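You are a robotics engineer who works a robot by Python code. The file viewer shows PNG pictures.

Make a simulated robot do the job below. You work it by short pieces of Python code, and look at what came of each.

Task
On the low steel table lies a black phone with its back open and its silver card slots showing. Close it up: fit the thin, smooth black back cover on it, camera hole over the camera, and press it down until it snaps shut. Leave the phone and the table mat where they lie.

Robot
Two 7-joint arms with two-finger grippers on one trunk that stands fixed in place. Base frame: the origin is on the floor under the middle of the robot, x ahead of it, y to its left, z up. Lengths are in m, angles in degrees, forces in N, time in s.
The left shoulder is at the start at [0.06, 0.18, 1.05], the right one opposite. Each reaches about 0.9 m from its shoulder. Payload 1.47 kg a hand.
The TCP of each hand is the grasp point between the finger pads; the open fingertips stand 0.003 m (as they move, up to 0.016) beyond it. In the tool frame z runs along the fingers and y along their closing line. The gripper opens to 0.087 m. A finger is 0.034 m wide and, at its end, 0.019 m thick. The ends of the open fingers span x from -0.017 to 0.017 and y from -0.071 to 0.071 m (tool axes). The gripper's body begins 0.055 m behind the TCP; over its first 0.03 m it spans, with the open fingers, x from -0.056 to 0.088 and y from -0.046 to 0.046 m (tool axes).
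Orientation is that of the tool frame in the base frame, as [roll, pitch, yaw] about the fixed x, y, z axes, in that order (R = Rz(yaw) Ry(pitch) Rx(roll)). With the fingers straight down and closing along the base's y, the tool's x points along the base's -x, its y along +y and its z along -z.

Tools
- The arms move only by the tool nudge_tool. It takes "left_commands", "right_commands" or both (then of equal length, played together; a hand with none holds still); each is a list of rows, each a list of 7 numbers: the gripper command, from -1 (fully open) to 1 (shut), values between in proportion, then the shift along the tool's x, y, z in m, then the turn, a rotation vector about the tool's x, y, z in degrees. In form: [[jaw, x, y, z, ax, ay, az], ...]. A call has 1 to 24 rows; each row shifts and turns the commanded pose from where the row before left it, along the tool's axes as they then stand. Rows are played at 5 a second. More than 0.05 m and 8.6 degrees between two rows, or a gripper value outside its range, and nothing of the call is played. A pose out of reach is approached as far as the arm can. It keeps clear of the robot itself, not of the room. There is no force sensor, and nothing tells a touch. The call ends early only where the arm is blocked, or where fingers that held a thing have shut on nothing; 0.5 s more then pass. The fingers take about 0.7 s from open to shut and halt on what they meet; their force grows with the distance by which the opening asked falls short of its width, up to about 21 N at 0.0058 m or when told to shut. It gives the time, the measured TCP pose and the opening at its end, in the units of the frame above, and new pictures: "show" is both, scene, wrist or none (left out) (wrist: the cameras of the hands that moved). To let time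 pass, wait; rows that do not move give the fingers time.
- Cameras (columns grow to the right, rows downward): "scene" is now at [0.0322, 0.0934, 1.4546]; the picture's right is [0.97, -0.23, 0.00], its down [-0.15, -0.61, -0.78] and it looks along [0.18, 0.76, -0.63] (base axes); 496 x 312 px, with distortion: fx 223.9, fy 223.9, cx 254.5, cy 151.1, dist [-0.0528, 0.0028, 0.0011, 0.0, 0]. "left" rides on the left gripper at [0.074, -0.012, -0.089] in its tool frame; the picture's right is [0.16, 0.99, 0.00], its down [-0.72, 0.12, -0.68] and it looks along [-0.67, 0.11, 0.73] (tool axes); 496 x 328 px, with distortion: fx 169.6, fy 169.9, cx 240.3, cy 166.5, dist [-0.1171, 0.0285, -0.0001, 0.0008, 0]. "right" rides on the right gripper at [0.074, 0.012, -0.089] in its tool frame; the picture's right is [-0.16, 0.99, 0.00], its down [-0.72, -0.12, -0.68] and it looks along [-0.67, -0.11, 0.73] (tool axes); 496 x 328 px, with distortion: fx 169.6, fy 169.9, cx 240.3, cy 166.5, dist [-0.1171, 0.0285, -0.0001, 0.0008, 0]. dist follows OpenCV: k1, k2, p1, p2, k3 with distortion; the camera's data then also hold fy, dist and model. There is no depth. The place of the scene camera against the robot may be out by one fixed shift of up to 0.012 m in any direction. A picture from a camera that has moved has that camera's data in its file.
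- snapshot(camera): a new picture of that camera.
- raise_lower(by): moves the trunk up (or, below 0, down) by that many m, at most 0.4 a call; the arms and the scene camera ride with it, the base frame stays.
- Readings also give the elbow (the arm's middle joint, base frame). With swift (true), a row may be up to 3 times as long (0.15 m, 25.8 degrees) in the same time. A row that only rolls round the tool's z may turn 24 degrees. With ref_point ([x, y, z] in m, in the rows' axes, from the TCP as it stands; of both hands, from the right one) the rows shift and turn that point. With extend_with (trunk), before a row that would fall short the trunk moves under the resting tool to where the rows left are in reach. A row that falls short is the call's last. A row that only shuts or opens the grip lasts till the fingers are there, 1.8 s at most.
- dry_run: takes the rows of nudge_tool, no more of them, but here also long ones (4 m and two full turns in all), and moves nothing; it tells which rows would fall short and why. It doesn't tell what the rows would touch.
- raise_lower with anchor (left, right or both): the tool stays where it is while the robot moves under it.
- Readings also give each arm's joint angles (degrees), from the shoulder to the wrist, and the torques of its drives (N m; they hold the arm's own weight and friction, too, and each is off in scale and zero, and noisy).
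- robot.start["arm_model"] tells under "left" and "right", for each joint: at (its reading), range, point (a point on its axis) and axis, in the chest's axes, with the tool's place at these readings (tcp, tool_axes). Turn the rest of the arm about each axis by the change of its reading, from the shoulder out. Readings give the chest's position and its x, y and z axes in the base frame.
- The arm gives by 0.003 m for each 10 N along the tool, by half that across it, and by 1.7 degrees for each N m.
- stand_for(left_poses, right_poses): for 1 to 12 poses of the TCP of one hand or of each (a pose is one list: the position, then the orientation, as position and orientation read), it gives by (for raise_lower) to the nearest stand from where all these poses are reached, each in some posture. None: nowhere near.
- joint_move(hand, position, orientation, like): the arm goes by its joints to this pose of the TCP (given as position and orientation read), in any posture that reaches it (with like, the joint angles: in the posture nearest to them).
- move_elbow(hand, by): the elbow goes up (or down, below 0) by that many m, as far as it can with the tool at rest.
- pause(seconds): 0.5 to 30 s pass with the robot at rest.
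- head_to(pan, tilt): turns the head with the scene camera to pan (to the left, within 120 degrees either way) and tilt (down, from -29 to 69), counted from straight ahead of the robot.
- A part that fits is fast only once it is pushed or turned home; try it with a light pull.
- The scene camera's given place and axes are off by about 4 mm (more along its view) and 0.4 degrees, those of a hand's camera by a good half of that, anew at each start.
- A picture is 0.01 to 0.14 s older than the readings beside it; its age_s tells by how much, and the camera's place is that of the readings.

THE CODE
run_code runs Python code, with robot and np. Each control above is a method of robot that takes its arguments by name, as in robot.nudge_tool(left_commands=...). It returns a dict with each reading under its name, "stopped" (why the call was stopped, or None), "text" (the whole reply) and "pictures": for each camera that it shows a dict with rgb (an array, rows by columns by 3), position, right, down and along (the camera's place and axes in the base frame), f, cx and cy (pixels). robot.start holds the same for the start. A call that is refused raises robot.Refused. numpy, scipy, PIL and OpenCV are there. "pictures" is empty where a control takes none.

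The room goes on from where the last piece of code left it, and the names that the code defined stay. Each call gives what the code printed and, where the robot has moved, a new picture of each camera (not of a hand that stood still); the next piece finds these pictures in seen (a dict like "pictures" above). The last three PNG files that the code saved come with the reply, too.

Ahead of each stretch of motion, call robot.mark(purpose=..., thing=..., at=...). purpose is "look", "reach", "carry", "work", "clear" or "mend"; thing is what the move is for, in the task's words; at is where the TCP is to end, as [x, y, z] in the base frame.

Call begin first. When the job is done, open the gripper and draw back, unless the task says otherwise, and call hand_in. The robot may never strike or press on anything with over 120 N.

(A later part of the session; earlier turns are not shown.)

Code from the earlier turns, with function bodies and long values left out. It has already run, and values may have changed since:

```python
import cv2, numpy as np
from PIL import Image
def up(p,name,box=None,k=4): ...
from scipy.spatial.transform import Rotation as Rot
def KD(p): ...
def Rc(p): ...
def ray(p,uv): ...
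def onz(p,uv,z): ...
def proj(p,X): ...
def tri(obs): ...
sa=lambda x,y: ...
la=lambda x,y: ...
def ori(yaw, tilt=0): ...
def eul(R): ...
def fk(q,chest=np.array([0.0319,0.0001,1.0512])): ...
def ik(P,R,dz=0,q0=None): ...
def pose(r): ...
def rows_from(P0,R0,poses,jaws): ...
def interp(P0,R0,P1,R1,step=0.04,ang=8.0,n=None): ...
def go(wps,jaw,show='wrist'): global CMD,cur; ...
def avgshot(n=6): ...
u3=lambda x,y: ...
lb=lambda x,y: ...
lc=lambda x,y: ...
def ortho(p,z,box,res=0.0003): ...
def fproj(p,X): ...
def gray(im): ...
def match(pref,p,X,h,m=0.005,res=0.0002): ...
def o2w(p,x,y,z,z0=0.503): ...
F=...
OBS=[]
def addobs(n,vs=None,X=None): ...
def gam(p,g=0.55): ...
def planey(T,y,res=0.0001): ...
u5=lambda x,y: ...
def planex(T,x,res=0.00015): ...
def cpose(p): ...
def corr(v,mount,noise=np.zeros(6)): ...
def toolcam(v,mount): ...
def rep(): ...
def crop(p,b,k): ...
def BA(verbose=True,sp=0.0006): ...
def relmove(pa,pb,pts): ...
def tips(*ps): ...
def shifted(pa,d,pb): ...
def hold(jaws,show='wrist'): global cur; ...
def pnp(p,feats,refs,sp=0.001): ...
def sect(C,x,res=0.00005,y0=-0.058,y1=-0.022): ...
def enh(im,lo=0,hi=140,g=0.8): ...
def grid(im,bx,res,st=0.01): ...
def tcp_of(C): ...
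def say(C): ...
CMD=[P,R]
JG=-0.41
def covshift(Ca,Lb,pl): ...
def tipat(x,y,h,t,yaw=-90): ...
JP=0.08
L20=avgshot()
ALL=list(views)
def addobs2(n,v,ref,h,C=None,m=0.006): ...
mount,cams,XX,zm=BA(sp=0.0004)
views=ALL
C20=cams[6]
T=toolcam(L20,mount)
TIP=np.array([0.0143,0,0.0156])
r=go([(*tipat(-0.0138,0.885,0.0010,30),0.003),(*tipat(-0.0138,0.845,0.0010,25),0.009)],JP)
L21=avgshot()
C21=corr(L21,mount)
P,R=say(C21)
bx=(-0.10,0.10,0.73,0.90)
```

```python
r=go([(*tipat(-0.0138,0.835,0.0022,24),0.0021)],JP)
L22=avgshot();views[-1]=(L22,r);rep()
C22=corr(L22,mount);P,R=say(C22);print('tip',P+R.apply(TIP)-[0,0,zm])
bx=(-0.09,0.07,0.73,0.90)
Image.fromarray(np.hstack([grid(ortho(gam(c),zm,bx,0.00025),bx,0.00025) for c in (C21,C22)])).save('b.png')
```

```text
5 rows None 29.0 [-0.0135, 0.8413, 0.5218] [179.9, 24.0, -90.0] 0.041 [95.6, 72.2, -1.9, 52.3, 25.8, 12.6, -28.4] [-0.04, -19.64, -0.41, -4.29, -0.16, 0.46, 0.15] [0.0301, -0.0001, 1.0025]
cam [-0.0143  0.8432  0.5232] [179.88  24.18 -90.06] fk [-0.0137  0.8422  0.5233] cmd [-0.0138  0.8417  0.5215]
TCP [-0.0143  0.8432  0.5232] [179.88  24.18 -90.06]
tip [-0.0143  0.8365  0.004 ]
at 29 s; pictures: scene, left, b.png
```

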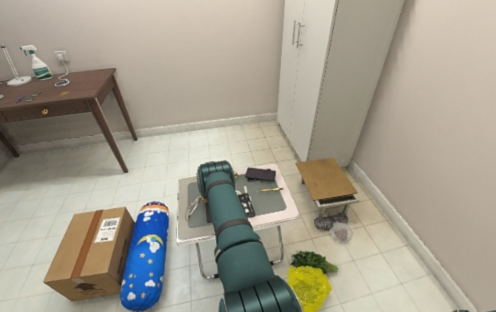

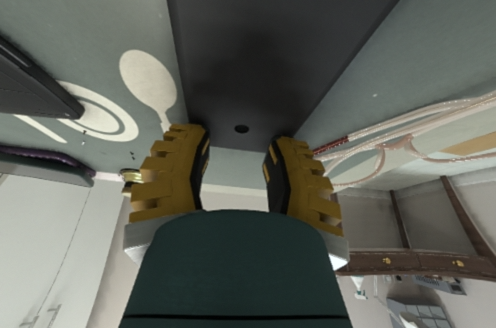

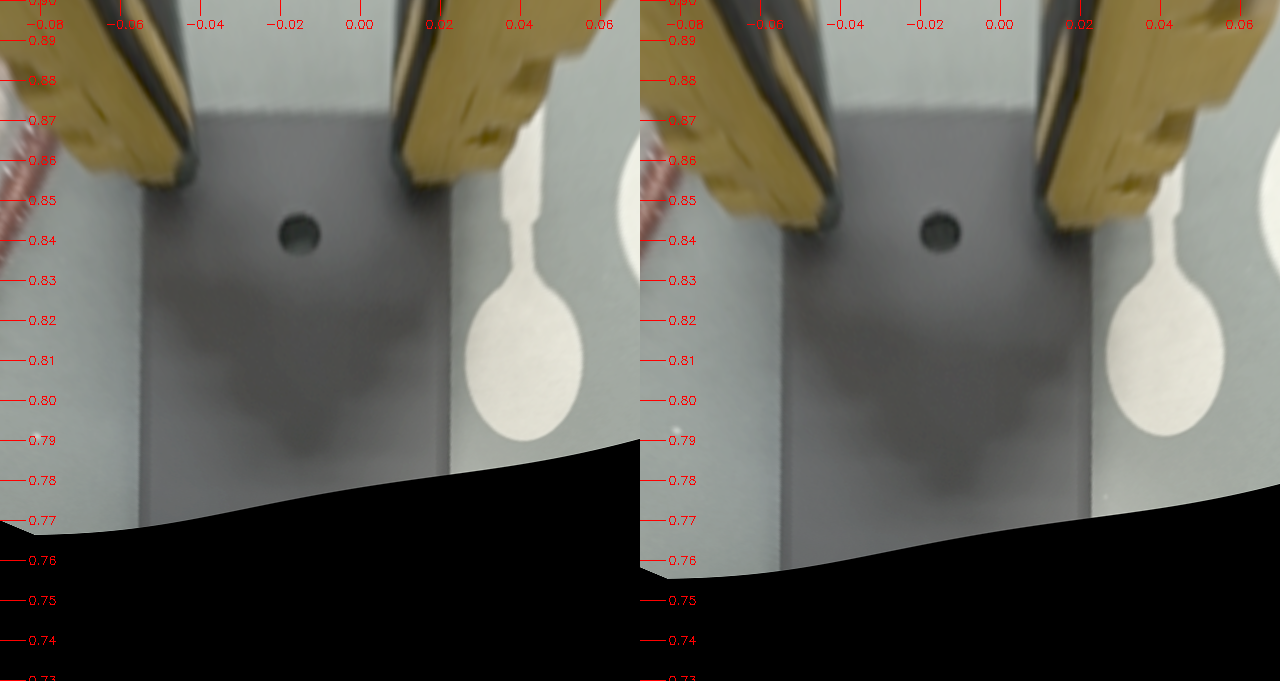

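```python
robot.mark(purpose="mend",thing="far end of the back cover",at=[-0.0145,0.879,0.519])
JP2=0.42
W=[(*tipat(-0.014,0.840,0.009,24),0.005),(*tipat(-0.0145,0.869,0.008,25),0.009),(*tipat(-0.0145,0.873,0.004,25),0.006),(*tipat(-0.0145,0.872,-0.0005,25),0.0025)]
print(robot.dry_run(left_commands=rows_from(*CMD,[w[:2] for w in W],[JP2]*4))['text'])
r=go(W,lambda n:[JP]+[JP2]*(n-1))
L23=avgshot();views[-1]=(L23,r);rep()
C23=corr(L23,mount);P,R=say(C23);print('tip',P+R.apply(TIP)-[0,0,zm])
bx=(-0.09,0.07,0.76,0.93)
Image.fromarray(np.hstack([grid(ortho(gam(c),zm,bx,0.00025),bx,0.00025) for c in (C22,C23)])).save('b.png')
up(gam(L23),'a.png',(120,60,360,220),5)
```

```text
every row is in reach
9 rows None 31.1 [-0.0146, 0.8763, 0.5193] [-179.8, 24.7, -90.0] 0.0273 [94.1, 81.1, -8.3, 32.2, 25.1, 23.4, -21.2] [0.38, -25.42, -0.33, -6.91, 0.04, -0.47, 0.09] [0.0301, 0.0002, 1.0025]
cam [-0.0143  0.8783  0.519 ] [-179.8    24.79  -90.01] fk [-0.0154  0.8775  0.519 ] cmd [-0.0145  0.8784  0.5189]
TCP [-0.0143  0.8783  0.519 ] [-179.8    24.79  -90.01]
tip [-0.0142  0.8719 -0.0004]
at 31 s; pictures: scene, left, b.png, a.png
```

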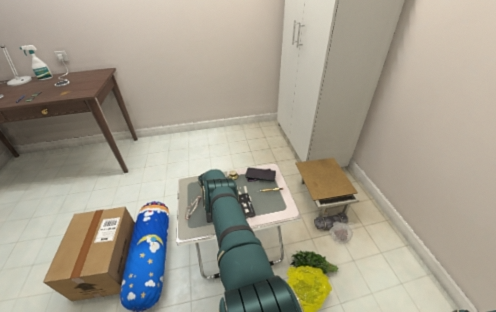

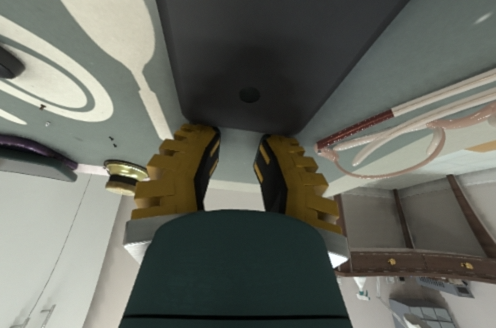

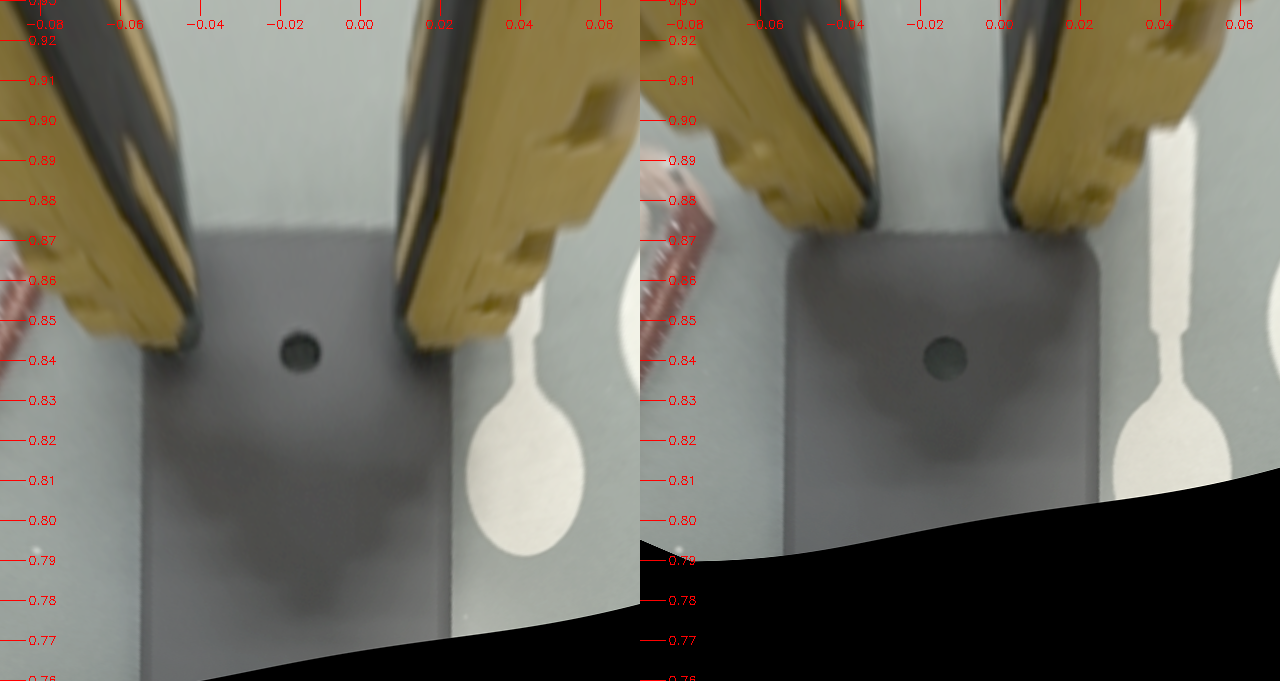

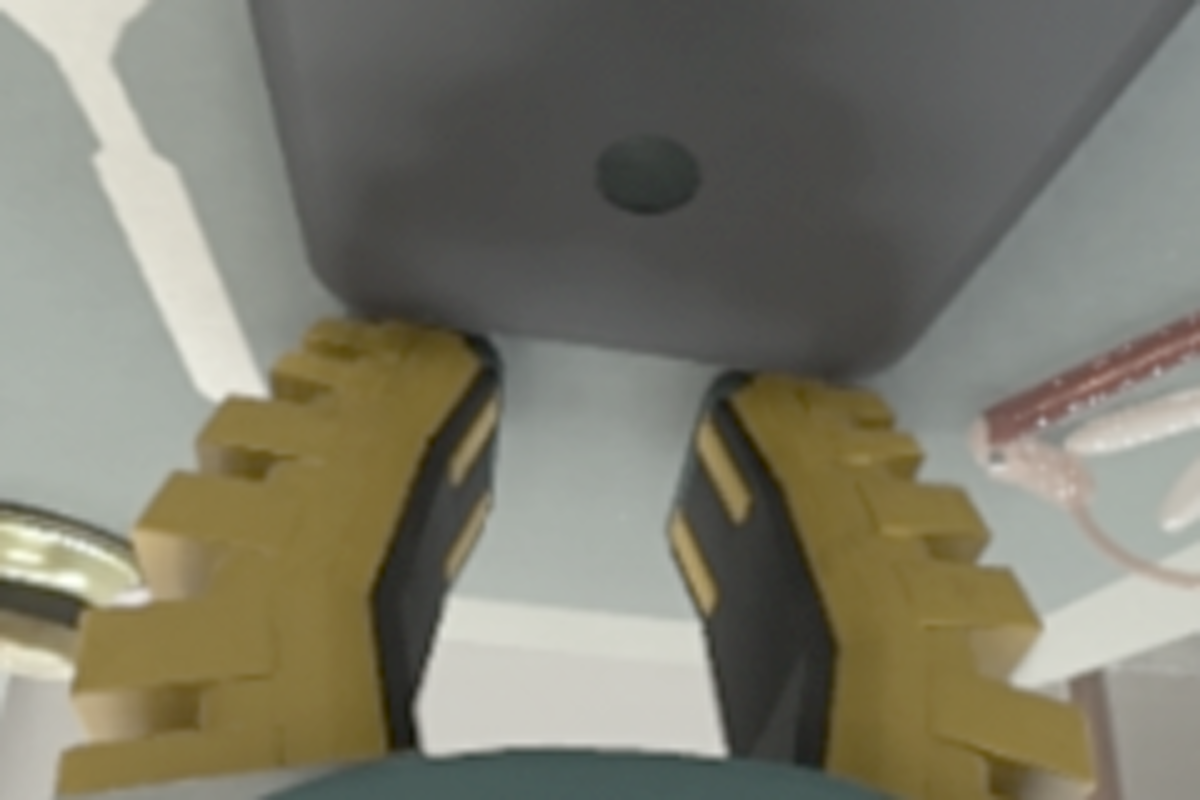

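```python
robot.mark(purpose="work",thing="back cover (slide to the table edge)",at=[-0.0145,0.75,0.517])
r=go([(*tipat(-0.0145,0.870,-0.0016,25),0.003),(*tipat(-0.0145,0.846,-0.0016,21),0.004)],JP2)
L24=avgshot();views[-1]=(L24,r);rep()
C24=corr(L24,mount);P,R=say(C24);print('tip',P+R.apply(TIP)-[0,0,zm])
bx=(-0.09,0.07,0.73,0.90)
Image.fromarray(np.hstack([grid(ortho(gam(c),zm,bx,0.00025),bx,0.00025) for c in (C23,C24)])).save('b.png')
up(gam(L24),'a.png',(120,60,360,220),5)
```

```text
7 rows stopped in row 5 (left hand): the held thing left the tool; the commanded pose is now the measured one 33.0 [-0.0146, 0.8627, 0.5191] [179.9, 22.6, -89.9] 0.0259 [93.8, 77.9, -7.7, 39.1, 25.1, 21.8, -22.4] [-0.13, -24.38, -0.66, -6.95, -0.1, -0.17, 0.13] [0.0301, 0.0001, 1.0025]
cam [-0.0146  0.8625  0.5182] [179.89  22.68 -90.01] fk [-0.0148  0.8628  0.5189] cmd [-0.0145  0.8538  0.5173]
TCP [-0.0146  0.8625  0.5182] [179.89  22.68 -90.01]
tip [-0.0146  0.8553 -0.0009]
at 33 s; pictures: scene, left, b.png, a.png
```

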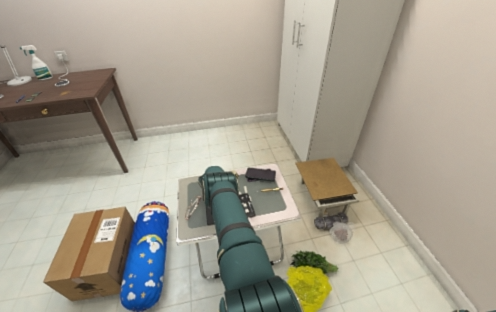

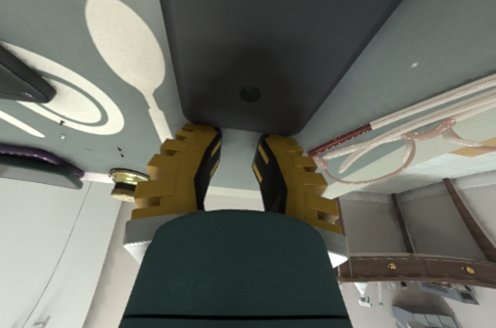

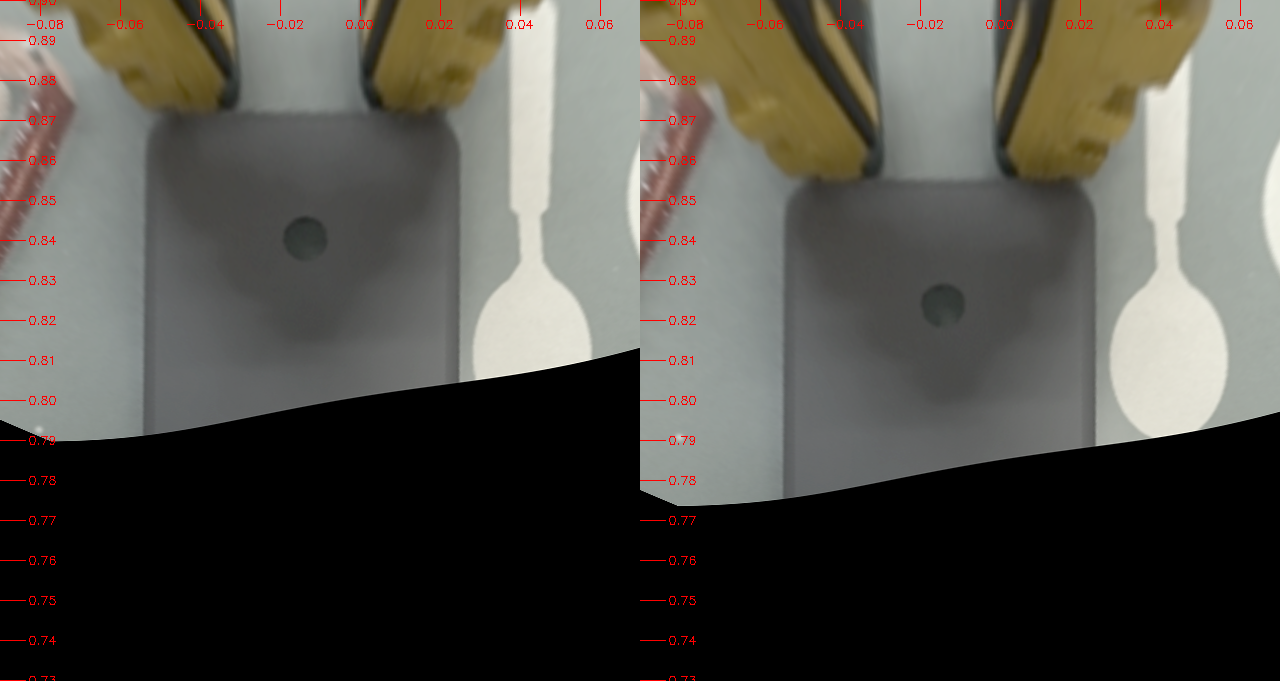

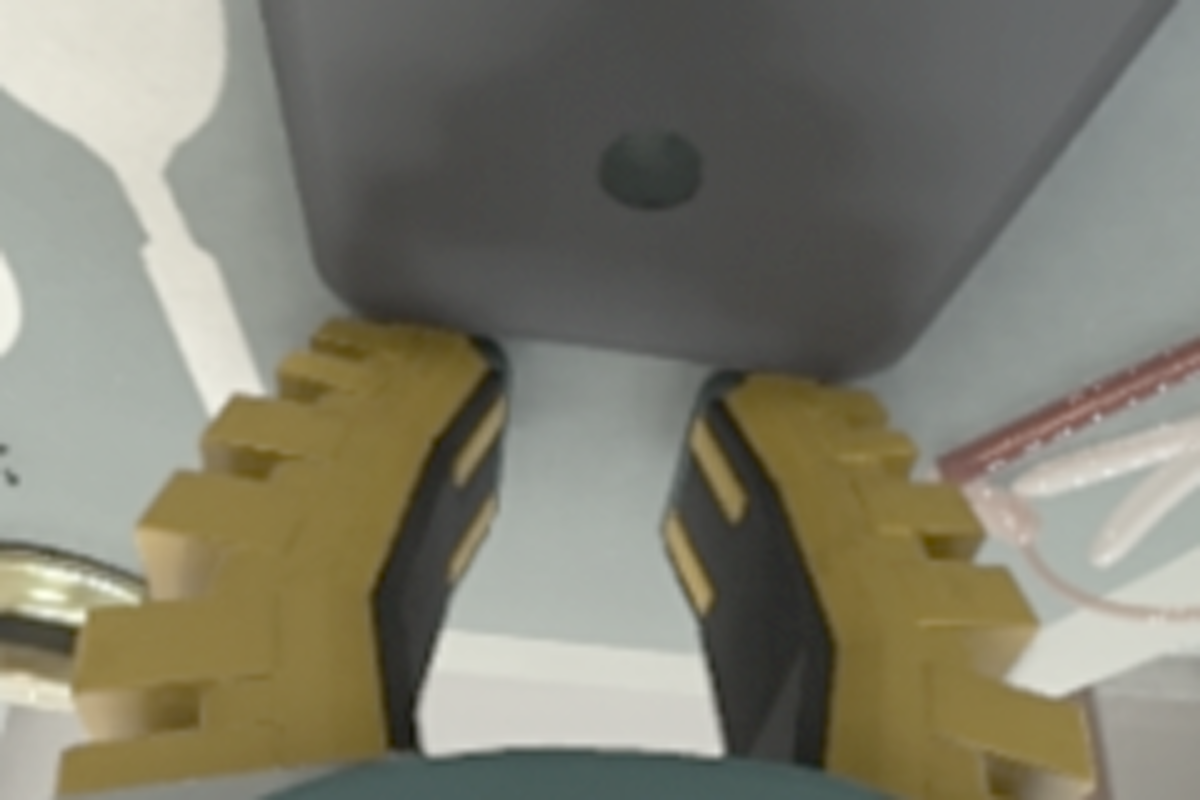

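```python
def measured():
    p,r=views[-1];P,R=cpose(p);pf,rf=fk(r['left_joint angles'],np.array(r['chest position']));P2,R2=pose(r)
    return [(P+P2+2*(pf-[0,0,0.0013]))/4,Rot.concatenate([R,R2]).mean()]
def mv(W,jaw):
    global CMD
    r=go(W,jaw);L=avgshot();views[-1]=(L,r)
    if r['stopped']: CMD=measured()
    rep();P,R=measured();print('meas',P,'tip',P+R.apply(TIP)-[0,0,zm])
    return L
CMD=measured();h0=(CMD[0]+CMD[1].apply(TIP))[2]-zm;print(h0)
L25=mv([(*tipat(-0.0145,0.775,h0-0.0003,13),0.007)],JP2)
C25=corr(L25,mount)
bx=(-0.09,0.17,0.62,0.82)
Image.fromarray(grid(ortho(gam(C25),zm,bx,0.00025),bx,0.00025)).save('b.png')
```

```text
-0.0003137434724369559
12 rows None 35.6 [-0.0147, 0.7868, 0.5185] [-179.9, 13.4, -90.0] 0.0259 [94.4, 68.1, -5.0, 61.9, 24.5, 18.2, -26.1] [-0.56, -22.1, -0.89, -5.21, -0.17, 0.22, 0.16] [0.0299, -0.0, 1.0025]
cam [-0.0149  0.7853  0.5185] [-179.84   13.33  -90.15] fk [-0.0157  0.7855  0.5183] cmd [-0.0145  0.7854  0.517 ]
meas [-0.0152  0.7858  0.5184] tip [-0.0152  0.7755  0.0007]
at 36 s; pictures: scene, left, b.png
```

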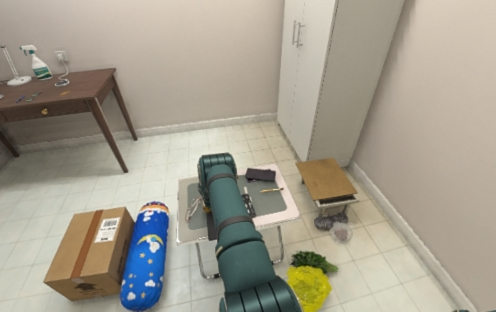

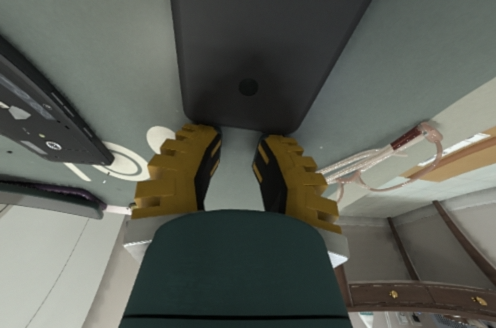

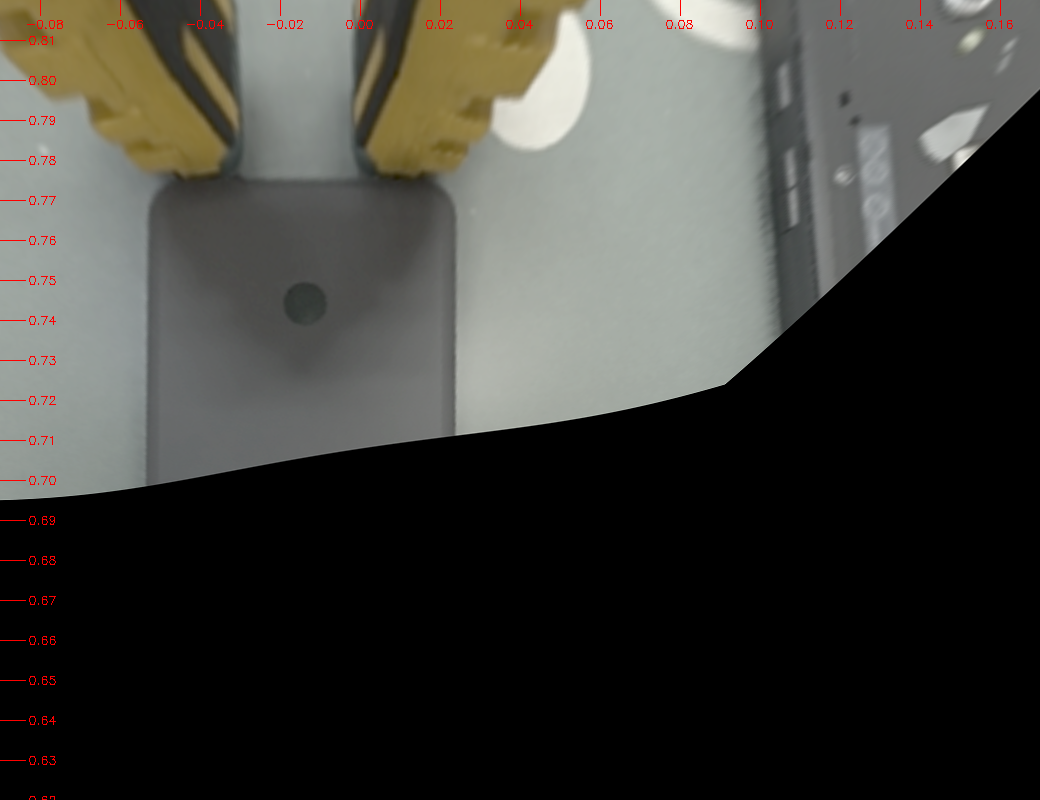

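```python
def locate(C,n,ref,guess=np.zeros(3),h=None,m=0.008):
    q=dict(C);q['position']=C['position']-guess
    u,c=match(cams[ref],q,XX[n],h or F[n][2],m=m)
    X=onz(C,u,XX[n][2])[0];print(n,X,'moved mm',((X-XX[n])*1000).round(1),round(float(c),2));return X
g=np.array([0.001,-0.008,0])
for n,ref in (('speck',4),('knife',4),('cam',5),('s1',5)): locate(C25,n,ref,g,m=0.005)
L26=mv([(*tipat(-0.0145,0.775,0.0006,13),0.007),(*tipat(-0.0145,0.745,0.0006,13),0.005)],JP2)
C26=corr(L26,mount)
for n,ref in (('speck',4),('knife',4),('cam',5),('s1',5)): locate(C26,n,ref,g,m=0.005)
bx=(-0.14,0.17,0.62,0.82)
Image.fromarray(grid(ortho(gam(C26),zm,bx,0.00025),bx,0.00025)).save('b.png')
```

```text
speck [-0.0792  0.782   0.4992] moved mm [  1.2 -10.1   0. ] 0.92
knife [0.1624 0.8897 0.4992] moved mm [-0.6 -7.1  0. ] 0.99
cam [0.1363 0.8095 0.5083] moved mm [ 1.2 -6.1  0. ] 0.96
s1 [0.1089 0.7683 0.5072] moved mm [ 1.6 -6.4  0. ] 0.95
8 rows None 38.6 [-0.014, 0.7569, 0.5207] [-179.9, 13.3, -90.0] 0.0265 [96.2, 64.5, -1.4, 71.5, 24.5, 11.9, -29.1] [0.19, -17.5, -0.58, -1.46, -0.24, 0.59, 0.13] [0.03, -0.0002, 1.0025]
cam [-0.0131  0.7562  0.5221] [-179.91   13.44  -90.07] fk [-0.0132  0.756   0.5209] cmd [-0.0145  0.7554  0.5182]
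meas [-0.0134  0.7563  0.5211] tip [-0.0134  0.746   0.0035]
speck [-0.0744  0.7791  0.4992] moved mm [  6. -13.   0.] 0.66
knife [0.1654 0.8938 0.4992] moved mm [ 2.4 -3.   0. ] 0.98
cam [0.1387 0.8126 0.5083] moved mm [ 3.6 -3.   0. ] 0.91
s1 [0.1106 0.7704 0.5072] moved mm [ 3.4 -4.4  0. ] 0.88
at 39 s; pictures: scene, left, b.png
```

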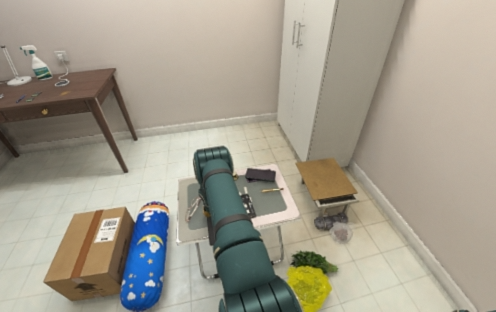

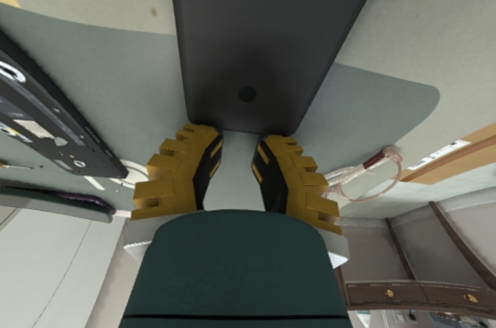

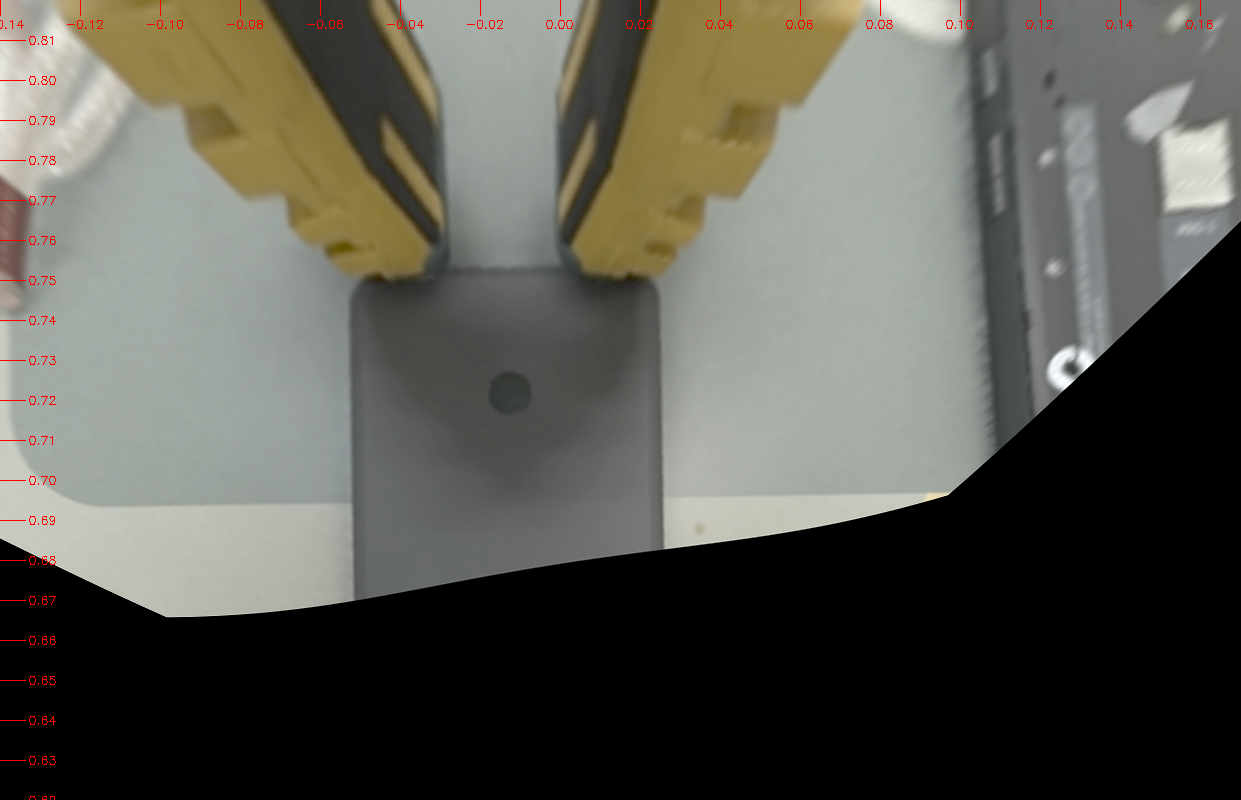

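```python
robot.mark(purpose="reach",thing="back cover (overhanging end)",at=[-0.0135,0.624,0.507])
JO=-0.7
L27=mv([(*tipat(-0.0140,0.748,0.008,13),0.004),([-0.0137,0.735,0.535],ori(-90,9),0.02),([-0.0135,0.626,0.533],ori(-90),0.025)],lambda n:[JP2]*2+list(np.linspace(JP2,JO,6)[1:])+[JO]*(n-7))
C27=corr(L27,mount)
bx=(-0.14,0.20,0.57,0.80)
Image.fromarray(grid(ortho(gam(C27),zm,bx,0.00025),bx,0.00025)).save('b.png')
up(gam(L27),'a.png',None,3)
```

```text
10 rows None 40.9 [-0.0164, 0.6249, 0.5318] [180.0, 0.3, -90.1] 0.0749 [97.8, 56.6, -0.9, 94.6, 23.0, 9.4, -30.3] [-0.27, -20.94, -0.55, -3.36, -0.17, 0.2, 0.18] [0.03, 0.0002, 1.0025]
cam [-0.0157  0.6273  0.5312] [-179.96    0.32  -90.06] fk [-0.016   0.6266  0.5319] cmd [-0.0135  0.626   0.533 ]
meas [-0.016   0.6264  0.5317] tip [-0.016   0.6121  0.0168]
at 41 s; pictures: scene, left, b.png, a.png
```

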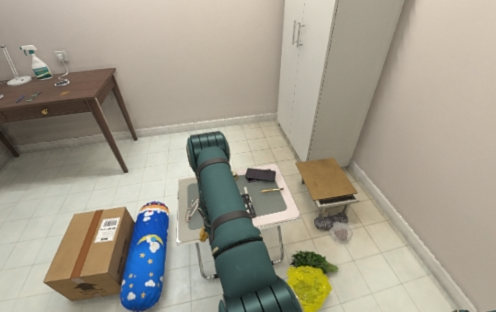

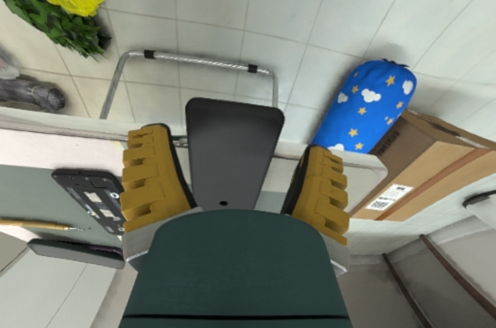

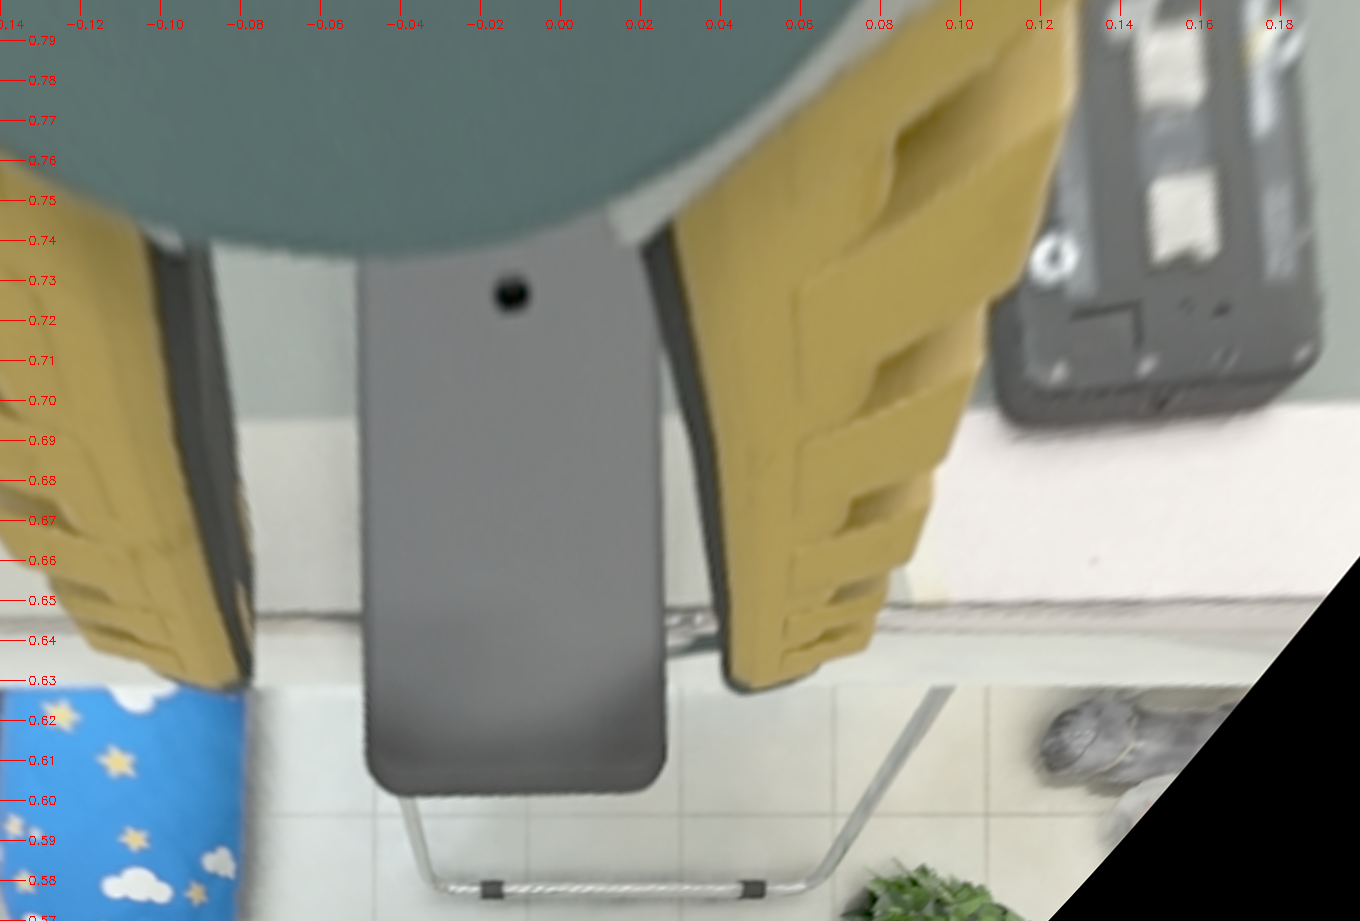

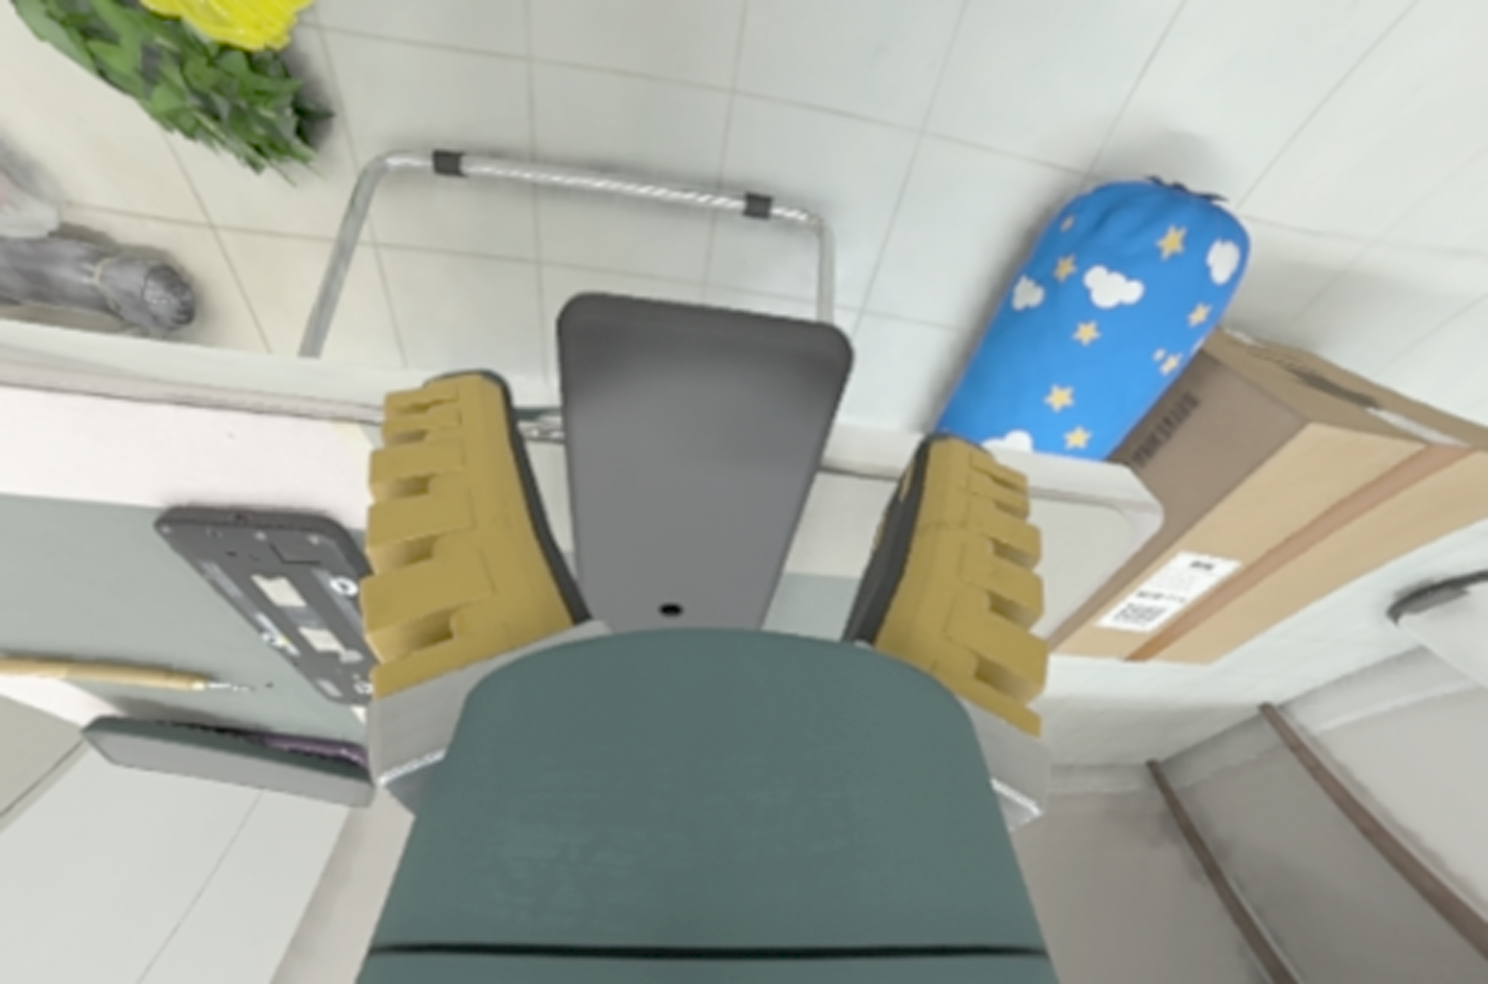

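```python
CMD=measured()
L28=mv([([-0.0113,0.6255,0.521],ori(-89.1),0.006),([-0.0113,0.6255,0.5068],ori(-89.1),0.005)],lambda n:[JO]*(n-2)+[-0.62]*2)
C28=corr(L28,mount)
bx=(-0.10,0.08,0.58,0.74)
Image.fromarray(grid(ortho(gam(C28),zm,bx,0.0002),bx,0.0002)).save('b.png')
up(gam(L28),'a.png',(120,60,360,220),5)
```

```text
5 rows None 42.4 [-0.0088, 0.6237, 0.5071] [180.0, -0.4, -89.2] 0.072 [96.5, 60.2, -1.6, 91.6, 23.6, 9.5, -28.9] [-0.35, -21.52, -0.42, -2.57, -0.11, 0.11, 0.15] [0.03, 0.0002, 1.0025]
cam [-0.0095  0.6241  0.5067] [-179.92   -0.36  -89.17] fk [-0.0098  0.624   0.5078] cmd [-0.0113  0.6255  0.5068]
meas [-0.0095  0.624   0.5074] tip [-0.0093  0.6096 -0.0073]
at 42 s; pictures: scene, left, b.png, a.png
```

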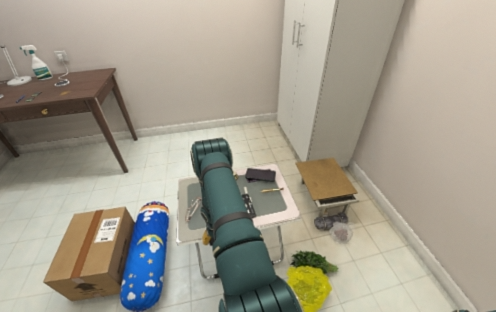

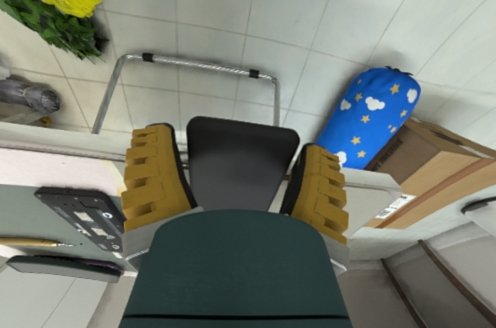

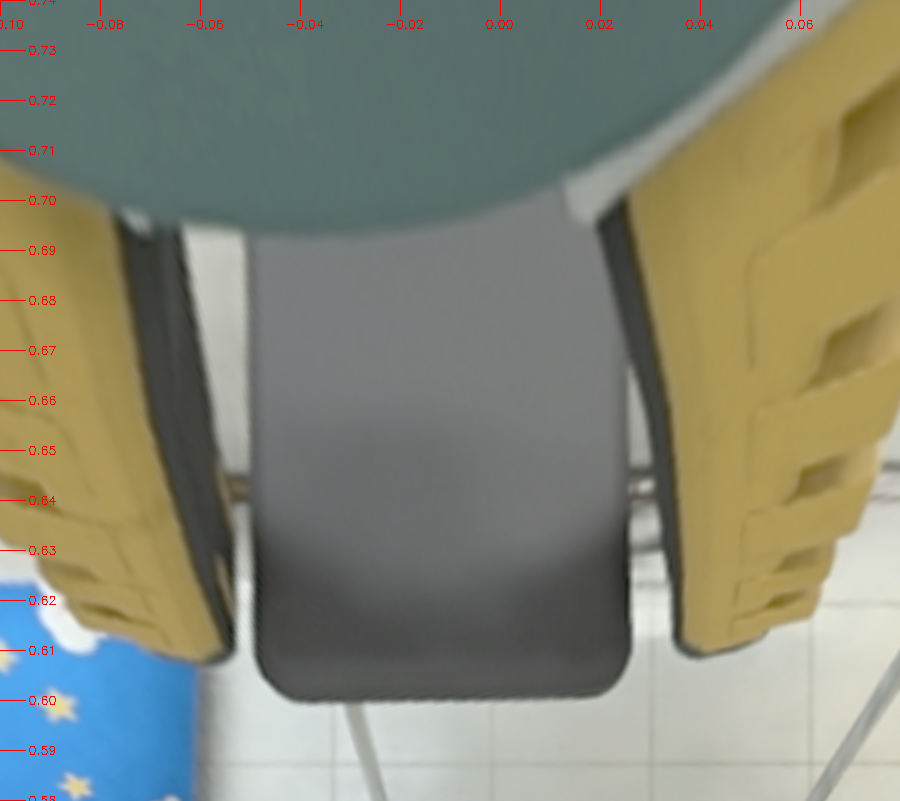

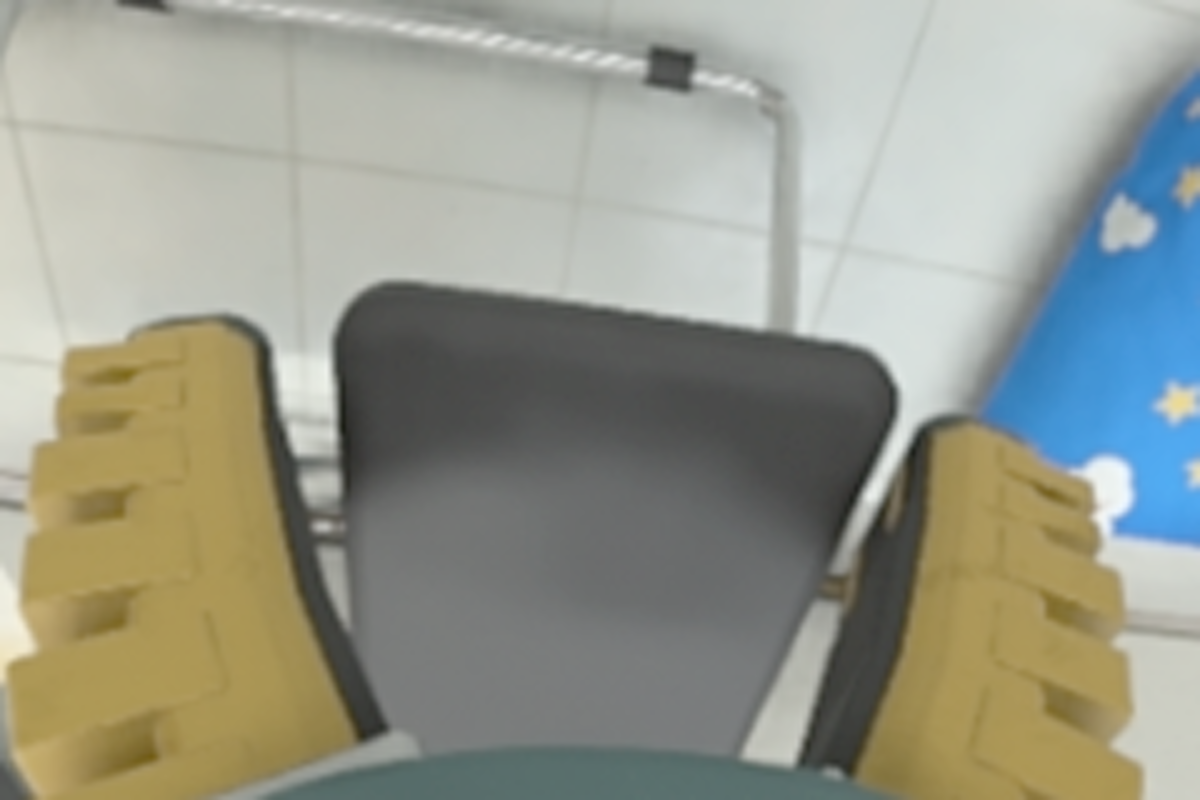

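```python
JG=-0.46
L29=mv([(CMD[0]+[-0.002,0.002,-0.0006],ori(-89.1),0.001)],lambda n:[-0.62]*(n-2)+[-0.55,JG])
C29=corr(L29,mount)
Image.fromarray(np.hstack([grid(ortho(gam(c),zm,(-0.08,0.06,0.58,0.72),0.0002),(-0.08,0.06,0.58,0.72),0.0002) for c in (C28,C29)])).save('b.png')
up(gam(L29),'a.png',(120,60,360,220),5)
```

```text
3 rows None 43.5 [-0.0126, 0.6273, 0.507] [180.0, -0.4, -89.2] 0.0653 [96.5, 60.4, -1.8, 90.9, 23.5, 10.0, -28.9] [-0.1, -20.82, -0.62, -2.64, -0.15, 0.13, 0.17] [0.0301, 0.0002, 1.0025]
cam [-0.0111  0.6266  0.5073] [-179.97   -0.35  -89.16] fk [-0.0114  0.6269  0.5074] cmd [-0.0133  0.6275  0.5062]
meas [-0.0116  0.6269  0.5073] tip [-0.0114  0.6125 -0.0074]
at 43 s; pictures: scene, left, b.png, a.png
```

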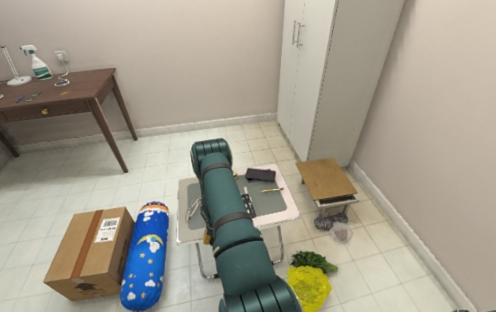

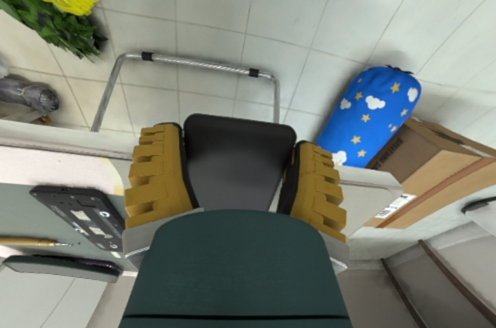

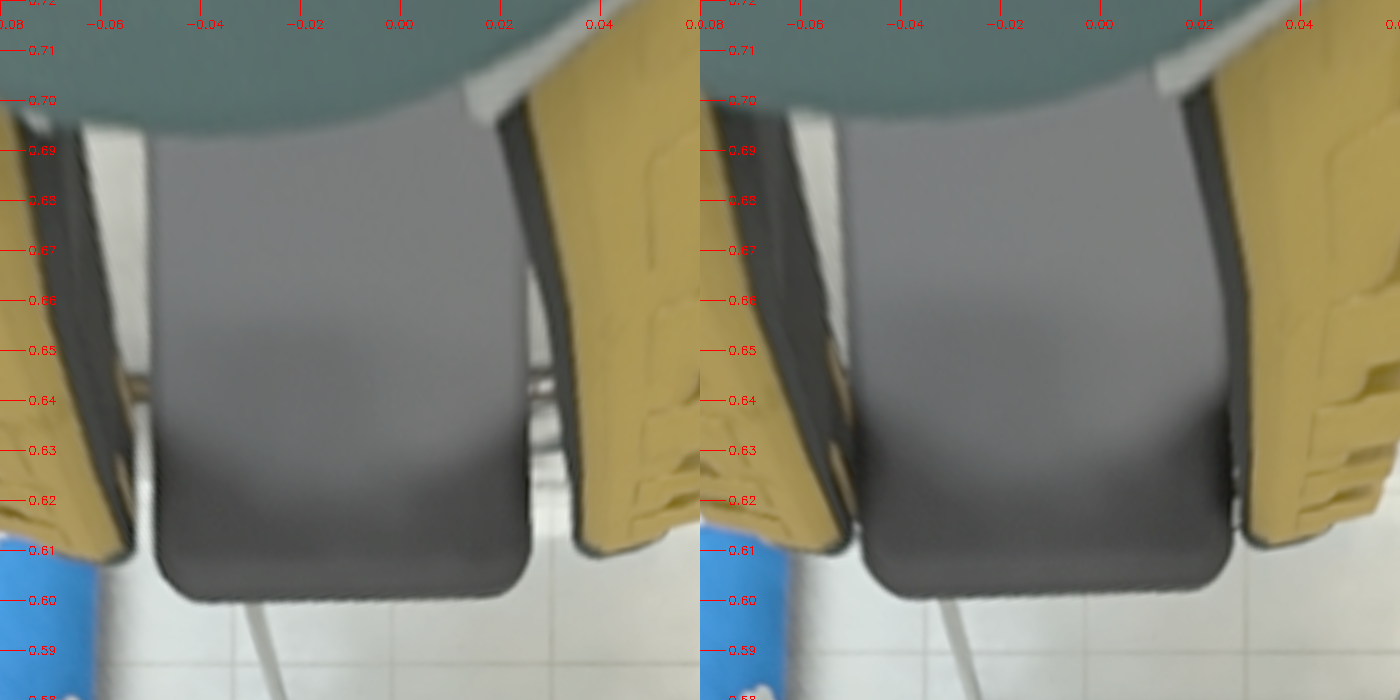

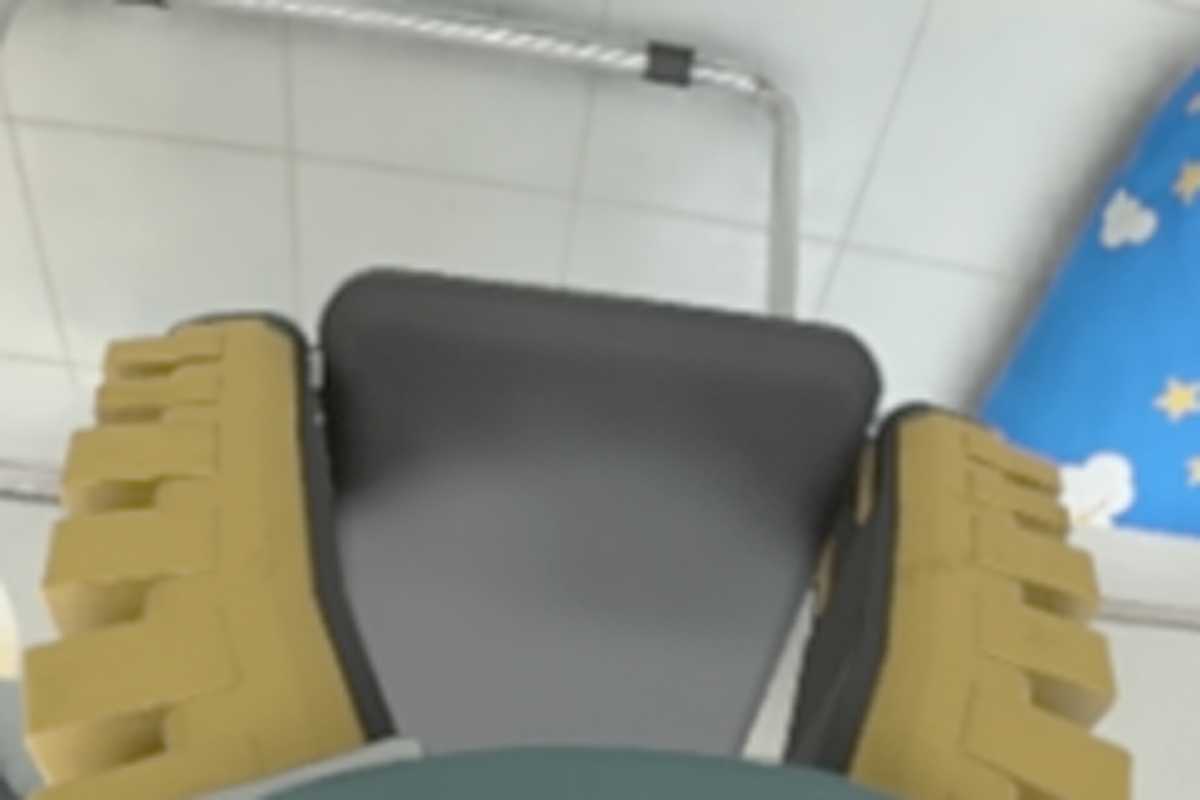

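```python
from scipy.ndimage import map_coordinates
def outline(hw,hl,rc,step=0.002):
    P=[];N=[]
    for sx in(-1,1):
        for y in np.arange(-hl+rc,hl-rc,step):P.append((sx*hw,y));N.append((sx,0))
        for x in np.arange(-hw+rc,hw-rc,step):P.append((x,sx*hl));N.append((0,sx))
        for sy in(-1,1):
            for a in np.radians([20,45,70]):P.append((sx*(hw-rc+rc*np.cos(a)),sy*(hl-rc+rc*np.sin(a))));N.append((sx*np.cos(a),sy*np.sin(a)))
    return np.array(P),np.array(N)
def edgepts(C,X,Nw,rad=4,thr=6):
    g=cv2.GaussianBlur(gray(C['rgb']),(0,0),0.6);rgb=C['rgb'].astype(float);yel=cv2.dilate(((rgb[...,0]-rgb[...,2])>40).astype(np.uint8),np.ones((5,5),np.uint8))
    u=fproj(C,X);n=fproj(C,X+Nw*0.0005)-u
    t=fproj(C,X+np.cross([0,0,1.],Nw)*0.0005)-u;t/=np.linalg.norm(t,axis=1,keepdims=True)
    nn=np.c_[-t[:,1],t[:,0]];nn*=np.sign((nn*n).sum(1))[:,None]
    s_=np.arange(-rad,rad+.01,0.1);out=[]
    for i in range(len(u)):
        q=u[i]+s_[:,None]*nn[i]
        if q.min()<1 or q[:,0].max()>494 or q[:,1].max()>206: continue
        pr=map_coordinates(g,[q[:,1],q[:,0]],order=3);d=np.gradient(pr,0.1);k=d.argmax()
        if d[k]>thr and 2<k<len(s_)-3 and not yel[int(q[k,1]),int(q[k,0])]: out.append((i,*q[k],*nn[i],d[k]))
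    return np.array(out)
def showfit(C,X,E,name,b=(150,20,340,215),k=6):
    im=crop(gam(C),b,k).copy()
    for u in fproj(C,X): cv2.circle(im,(int((u[0]-b[0]+.5)*k),int((u[1]-b[1]+.5)*k)),2,(255,0,0),-1)
    for e in E: cv2.circle(im,(int((e[1]-b[0]+.5)*k),int((e[2]-b[1]+.5)*k)),1,(0,255,0),-1)
    if name: Image.fromarray(im).save(name)
    return im
for nm,C,c0,yaw in (('5',cams[5],(-0.0146,0.8206),0),('27',C27,(-0.0118,0.676),0.9),('28',C28,(-0.012,0.675),0.9),('29',C29,(-0.0125,0.675),1.5)):
    P,N=outline(0.0373,0.0748,0.010);Rz=Rot.from_euler('z',yaw,degrees=True)
    X=Rz.apply(np.c_[P,np.zeros(len(P))])+[*c0,zm+0.0015];Nw=Rz.apply(np.c_[N,np.zeros(len(P))])
    E=edgepts(C,X,Nw,3.0);W_=onz(C,E[:,1:3],zm+0.0015);idx=E[:,0].astype(int)
    for lab,sel,a,b in (('L',N[idx,0]==-1,1,0),('R',N[idx,0]==1,1,0),('near',N[idx,1]==-1,0,1)):
        if sel.sum()>3:
            ref=c0[a]-(0.05 if a==1 else 0);co=np.polyfit(W_[sel,a]-ref,W_[sel,b],1);print(nm,lab,sel.sum(),'angle',np.degrees(co[0]).round(2),'pos',co[1].round(4),'rms',np.std(np.polyval(co,W_[sel,a]-ref)-W_[sel,b]).round(5))
    showfit(C,X,E,'f%s.png'%nm)
```

```text
5 L 45 angle 0.13 pos -0.0528 rms 8e-05
5 R 29 angle 0.0 pos 0.0228 rms 0.00013
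5 near 28 angle 0.09 pos 0.7452 rms 6e-05
27 L 57 angle -1.08 pos -0.0489 rms 0.00013
27 R 49 angle -1.01 pos 0.0263 rms 0.00013
27 near 28 angle 1.0 pos 0.6005 rms 8e-05
28 L 34 angle -1.14 pos -0.0491 rms 0.0001
28 R 25 angle -0.84 pos 0.0259 rms 0.0004
28 near 28 angle 1.01 pos 0.5989 rms 7e-05
29 L 34 angle -3.23 pos -0.0487 rms 0.00055
29 R 14 angle -1.75 pos 0.026 rms 0.00018
29 near 28 angle 1.86 pos 0.6 rms 7e-05
at 43 s; pictures: f27.png, f28.png, f29.png
```

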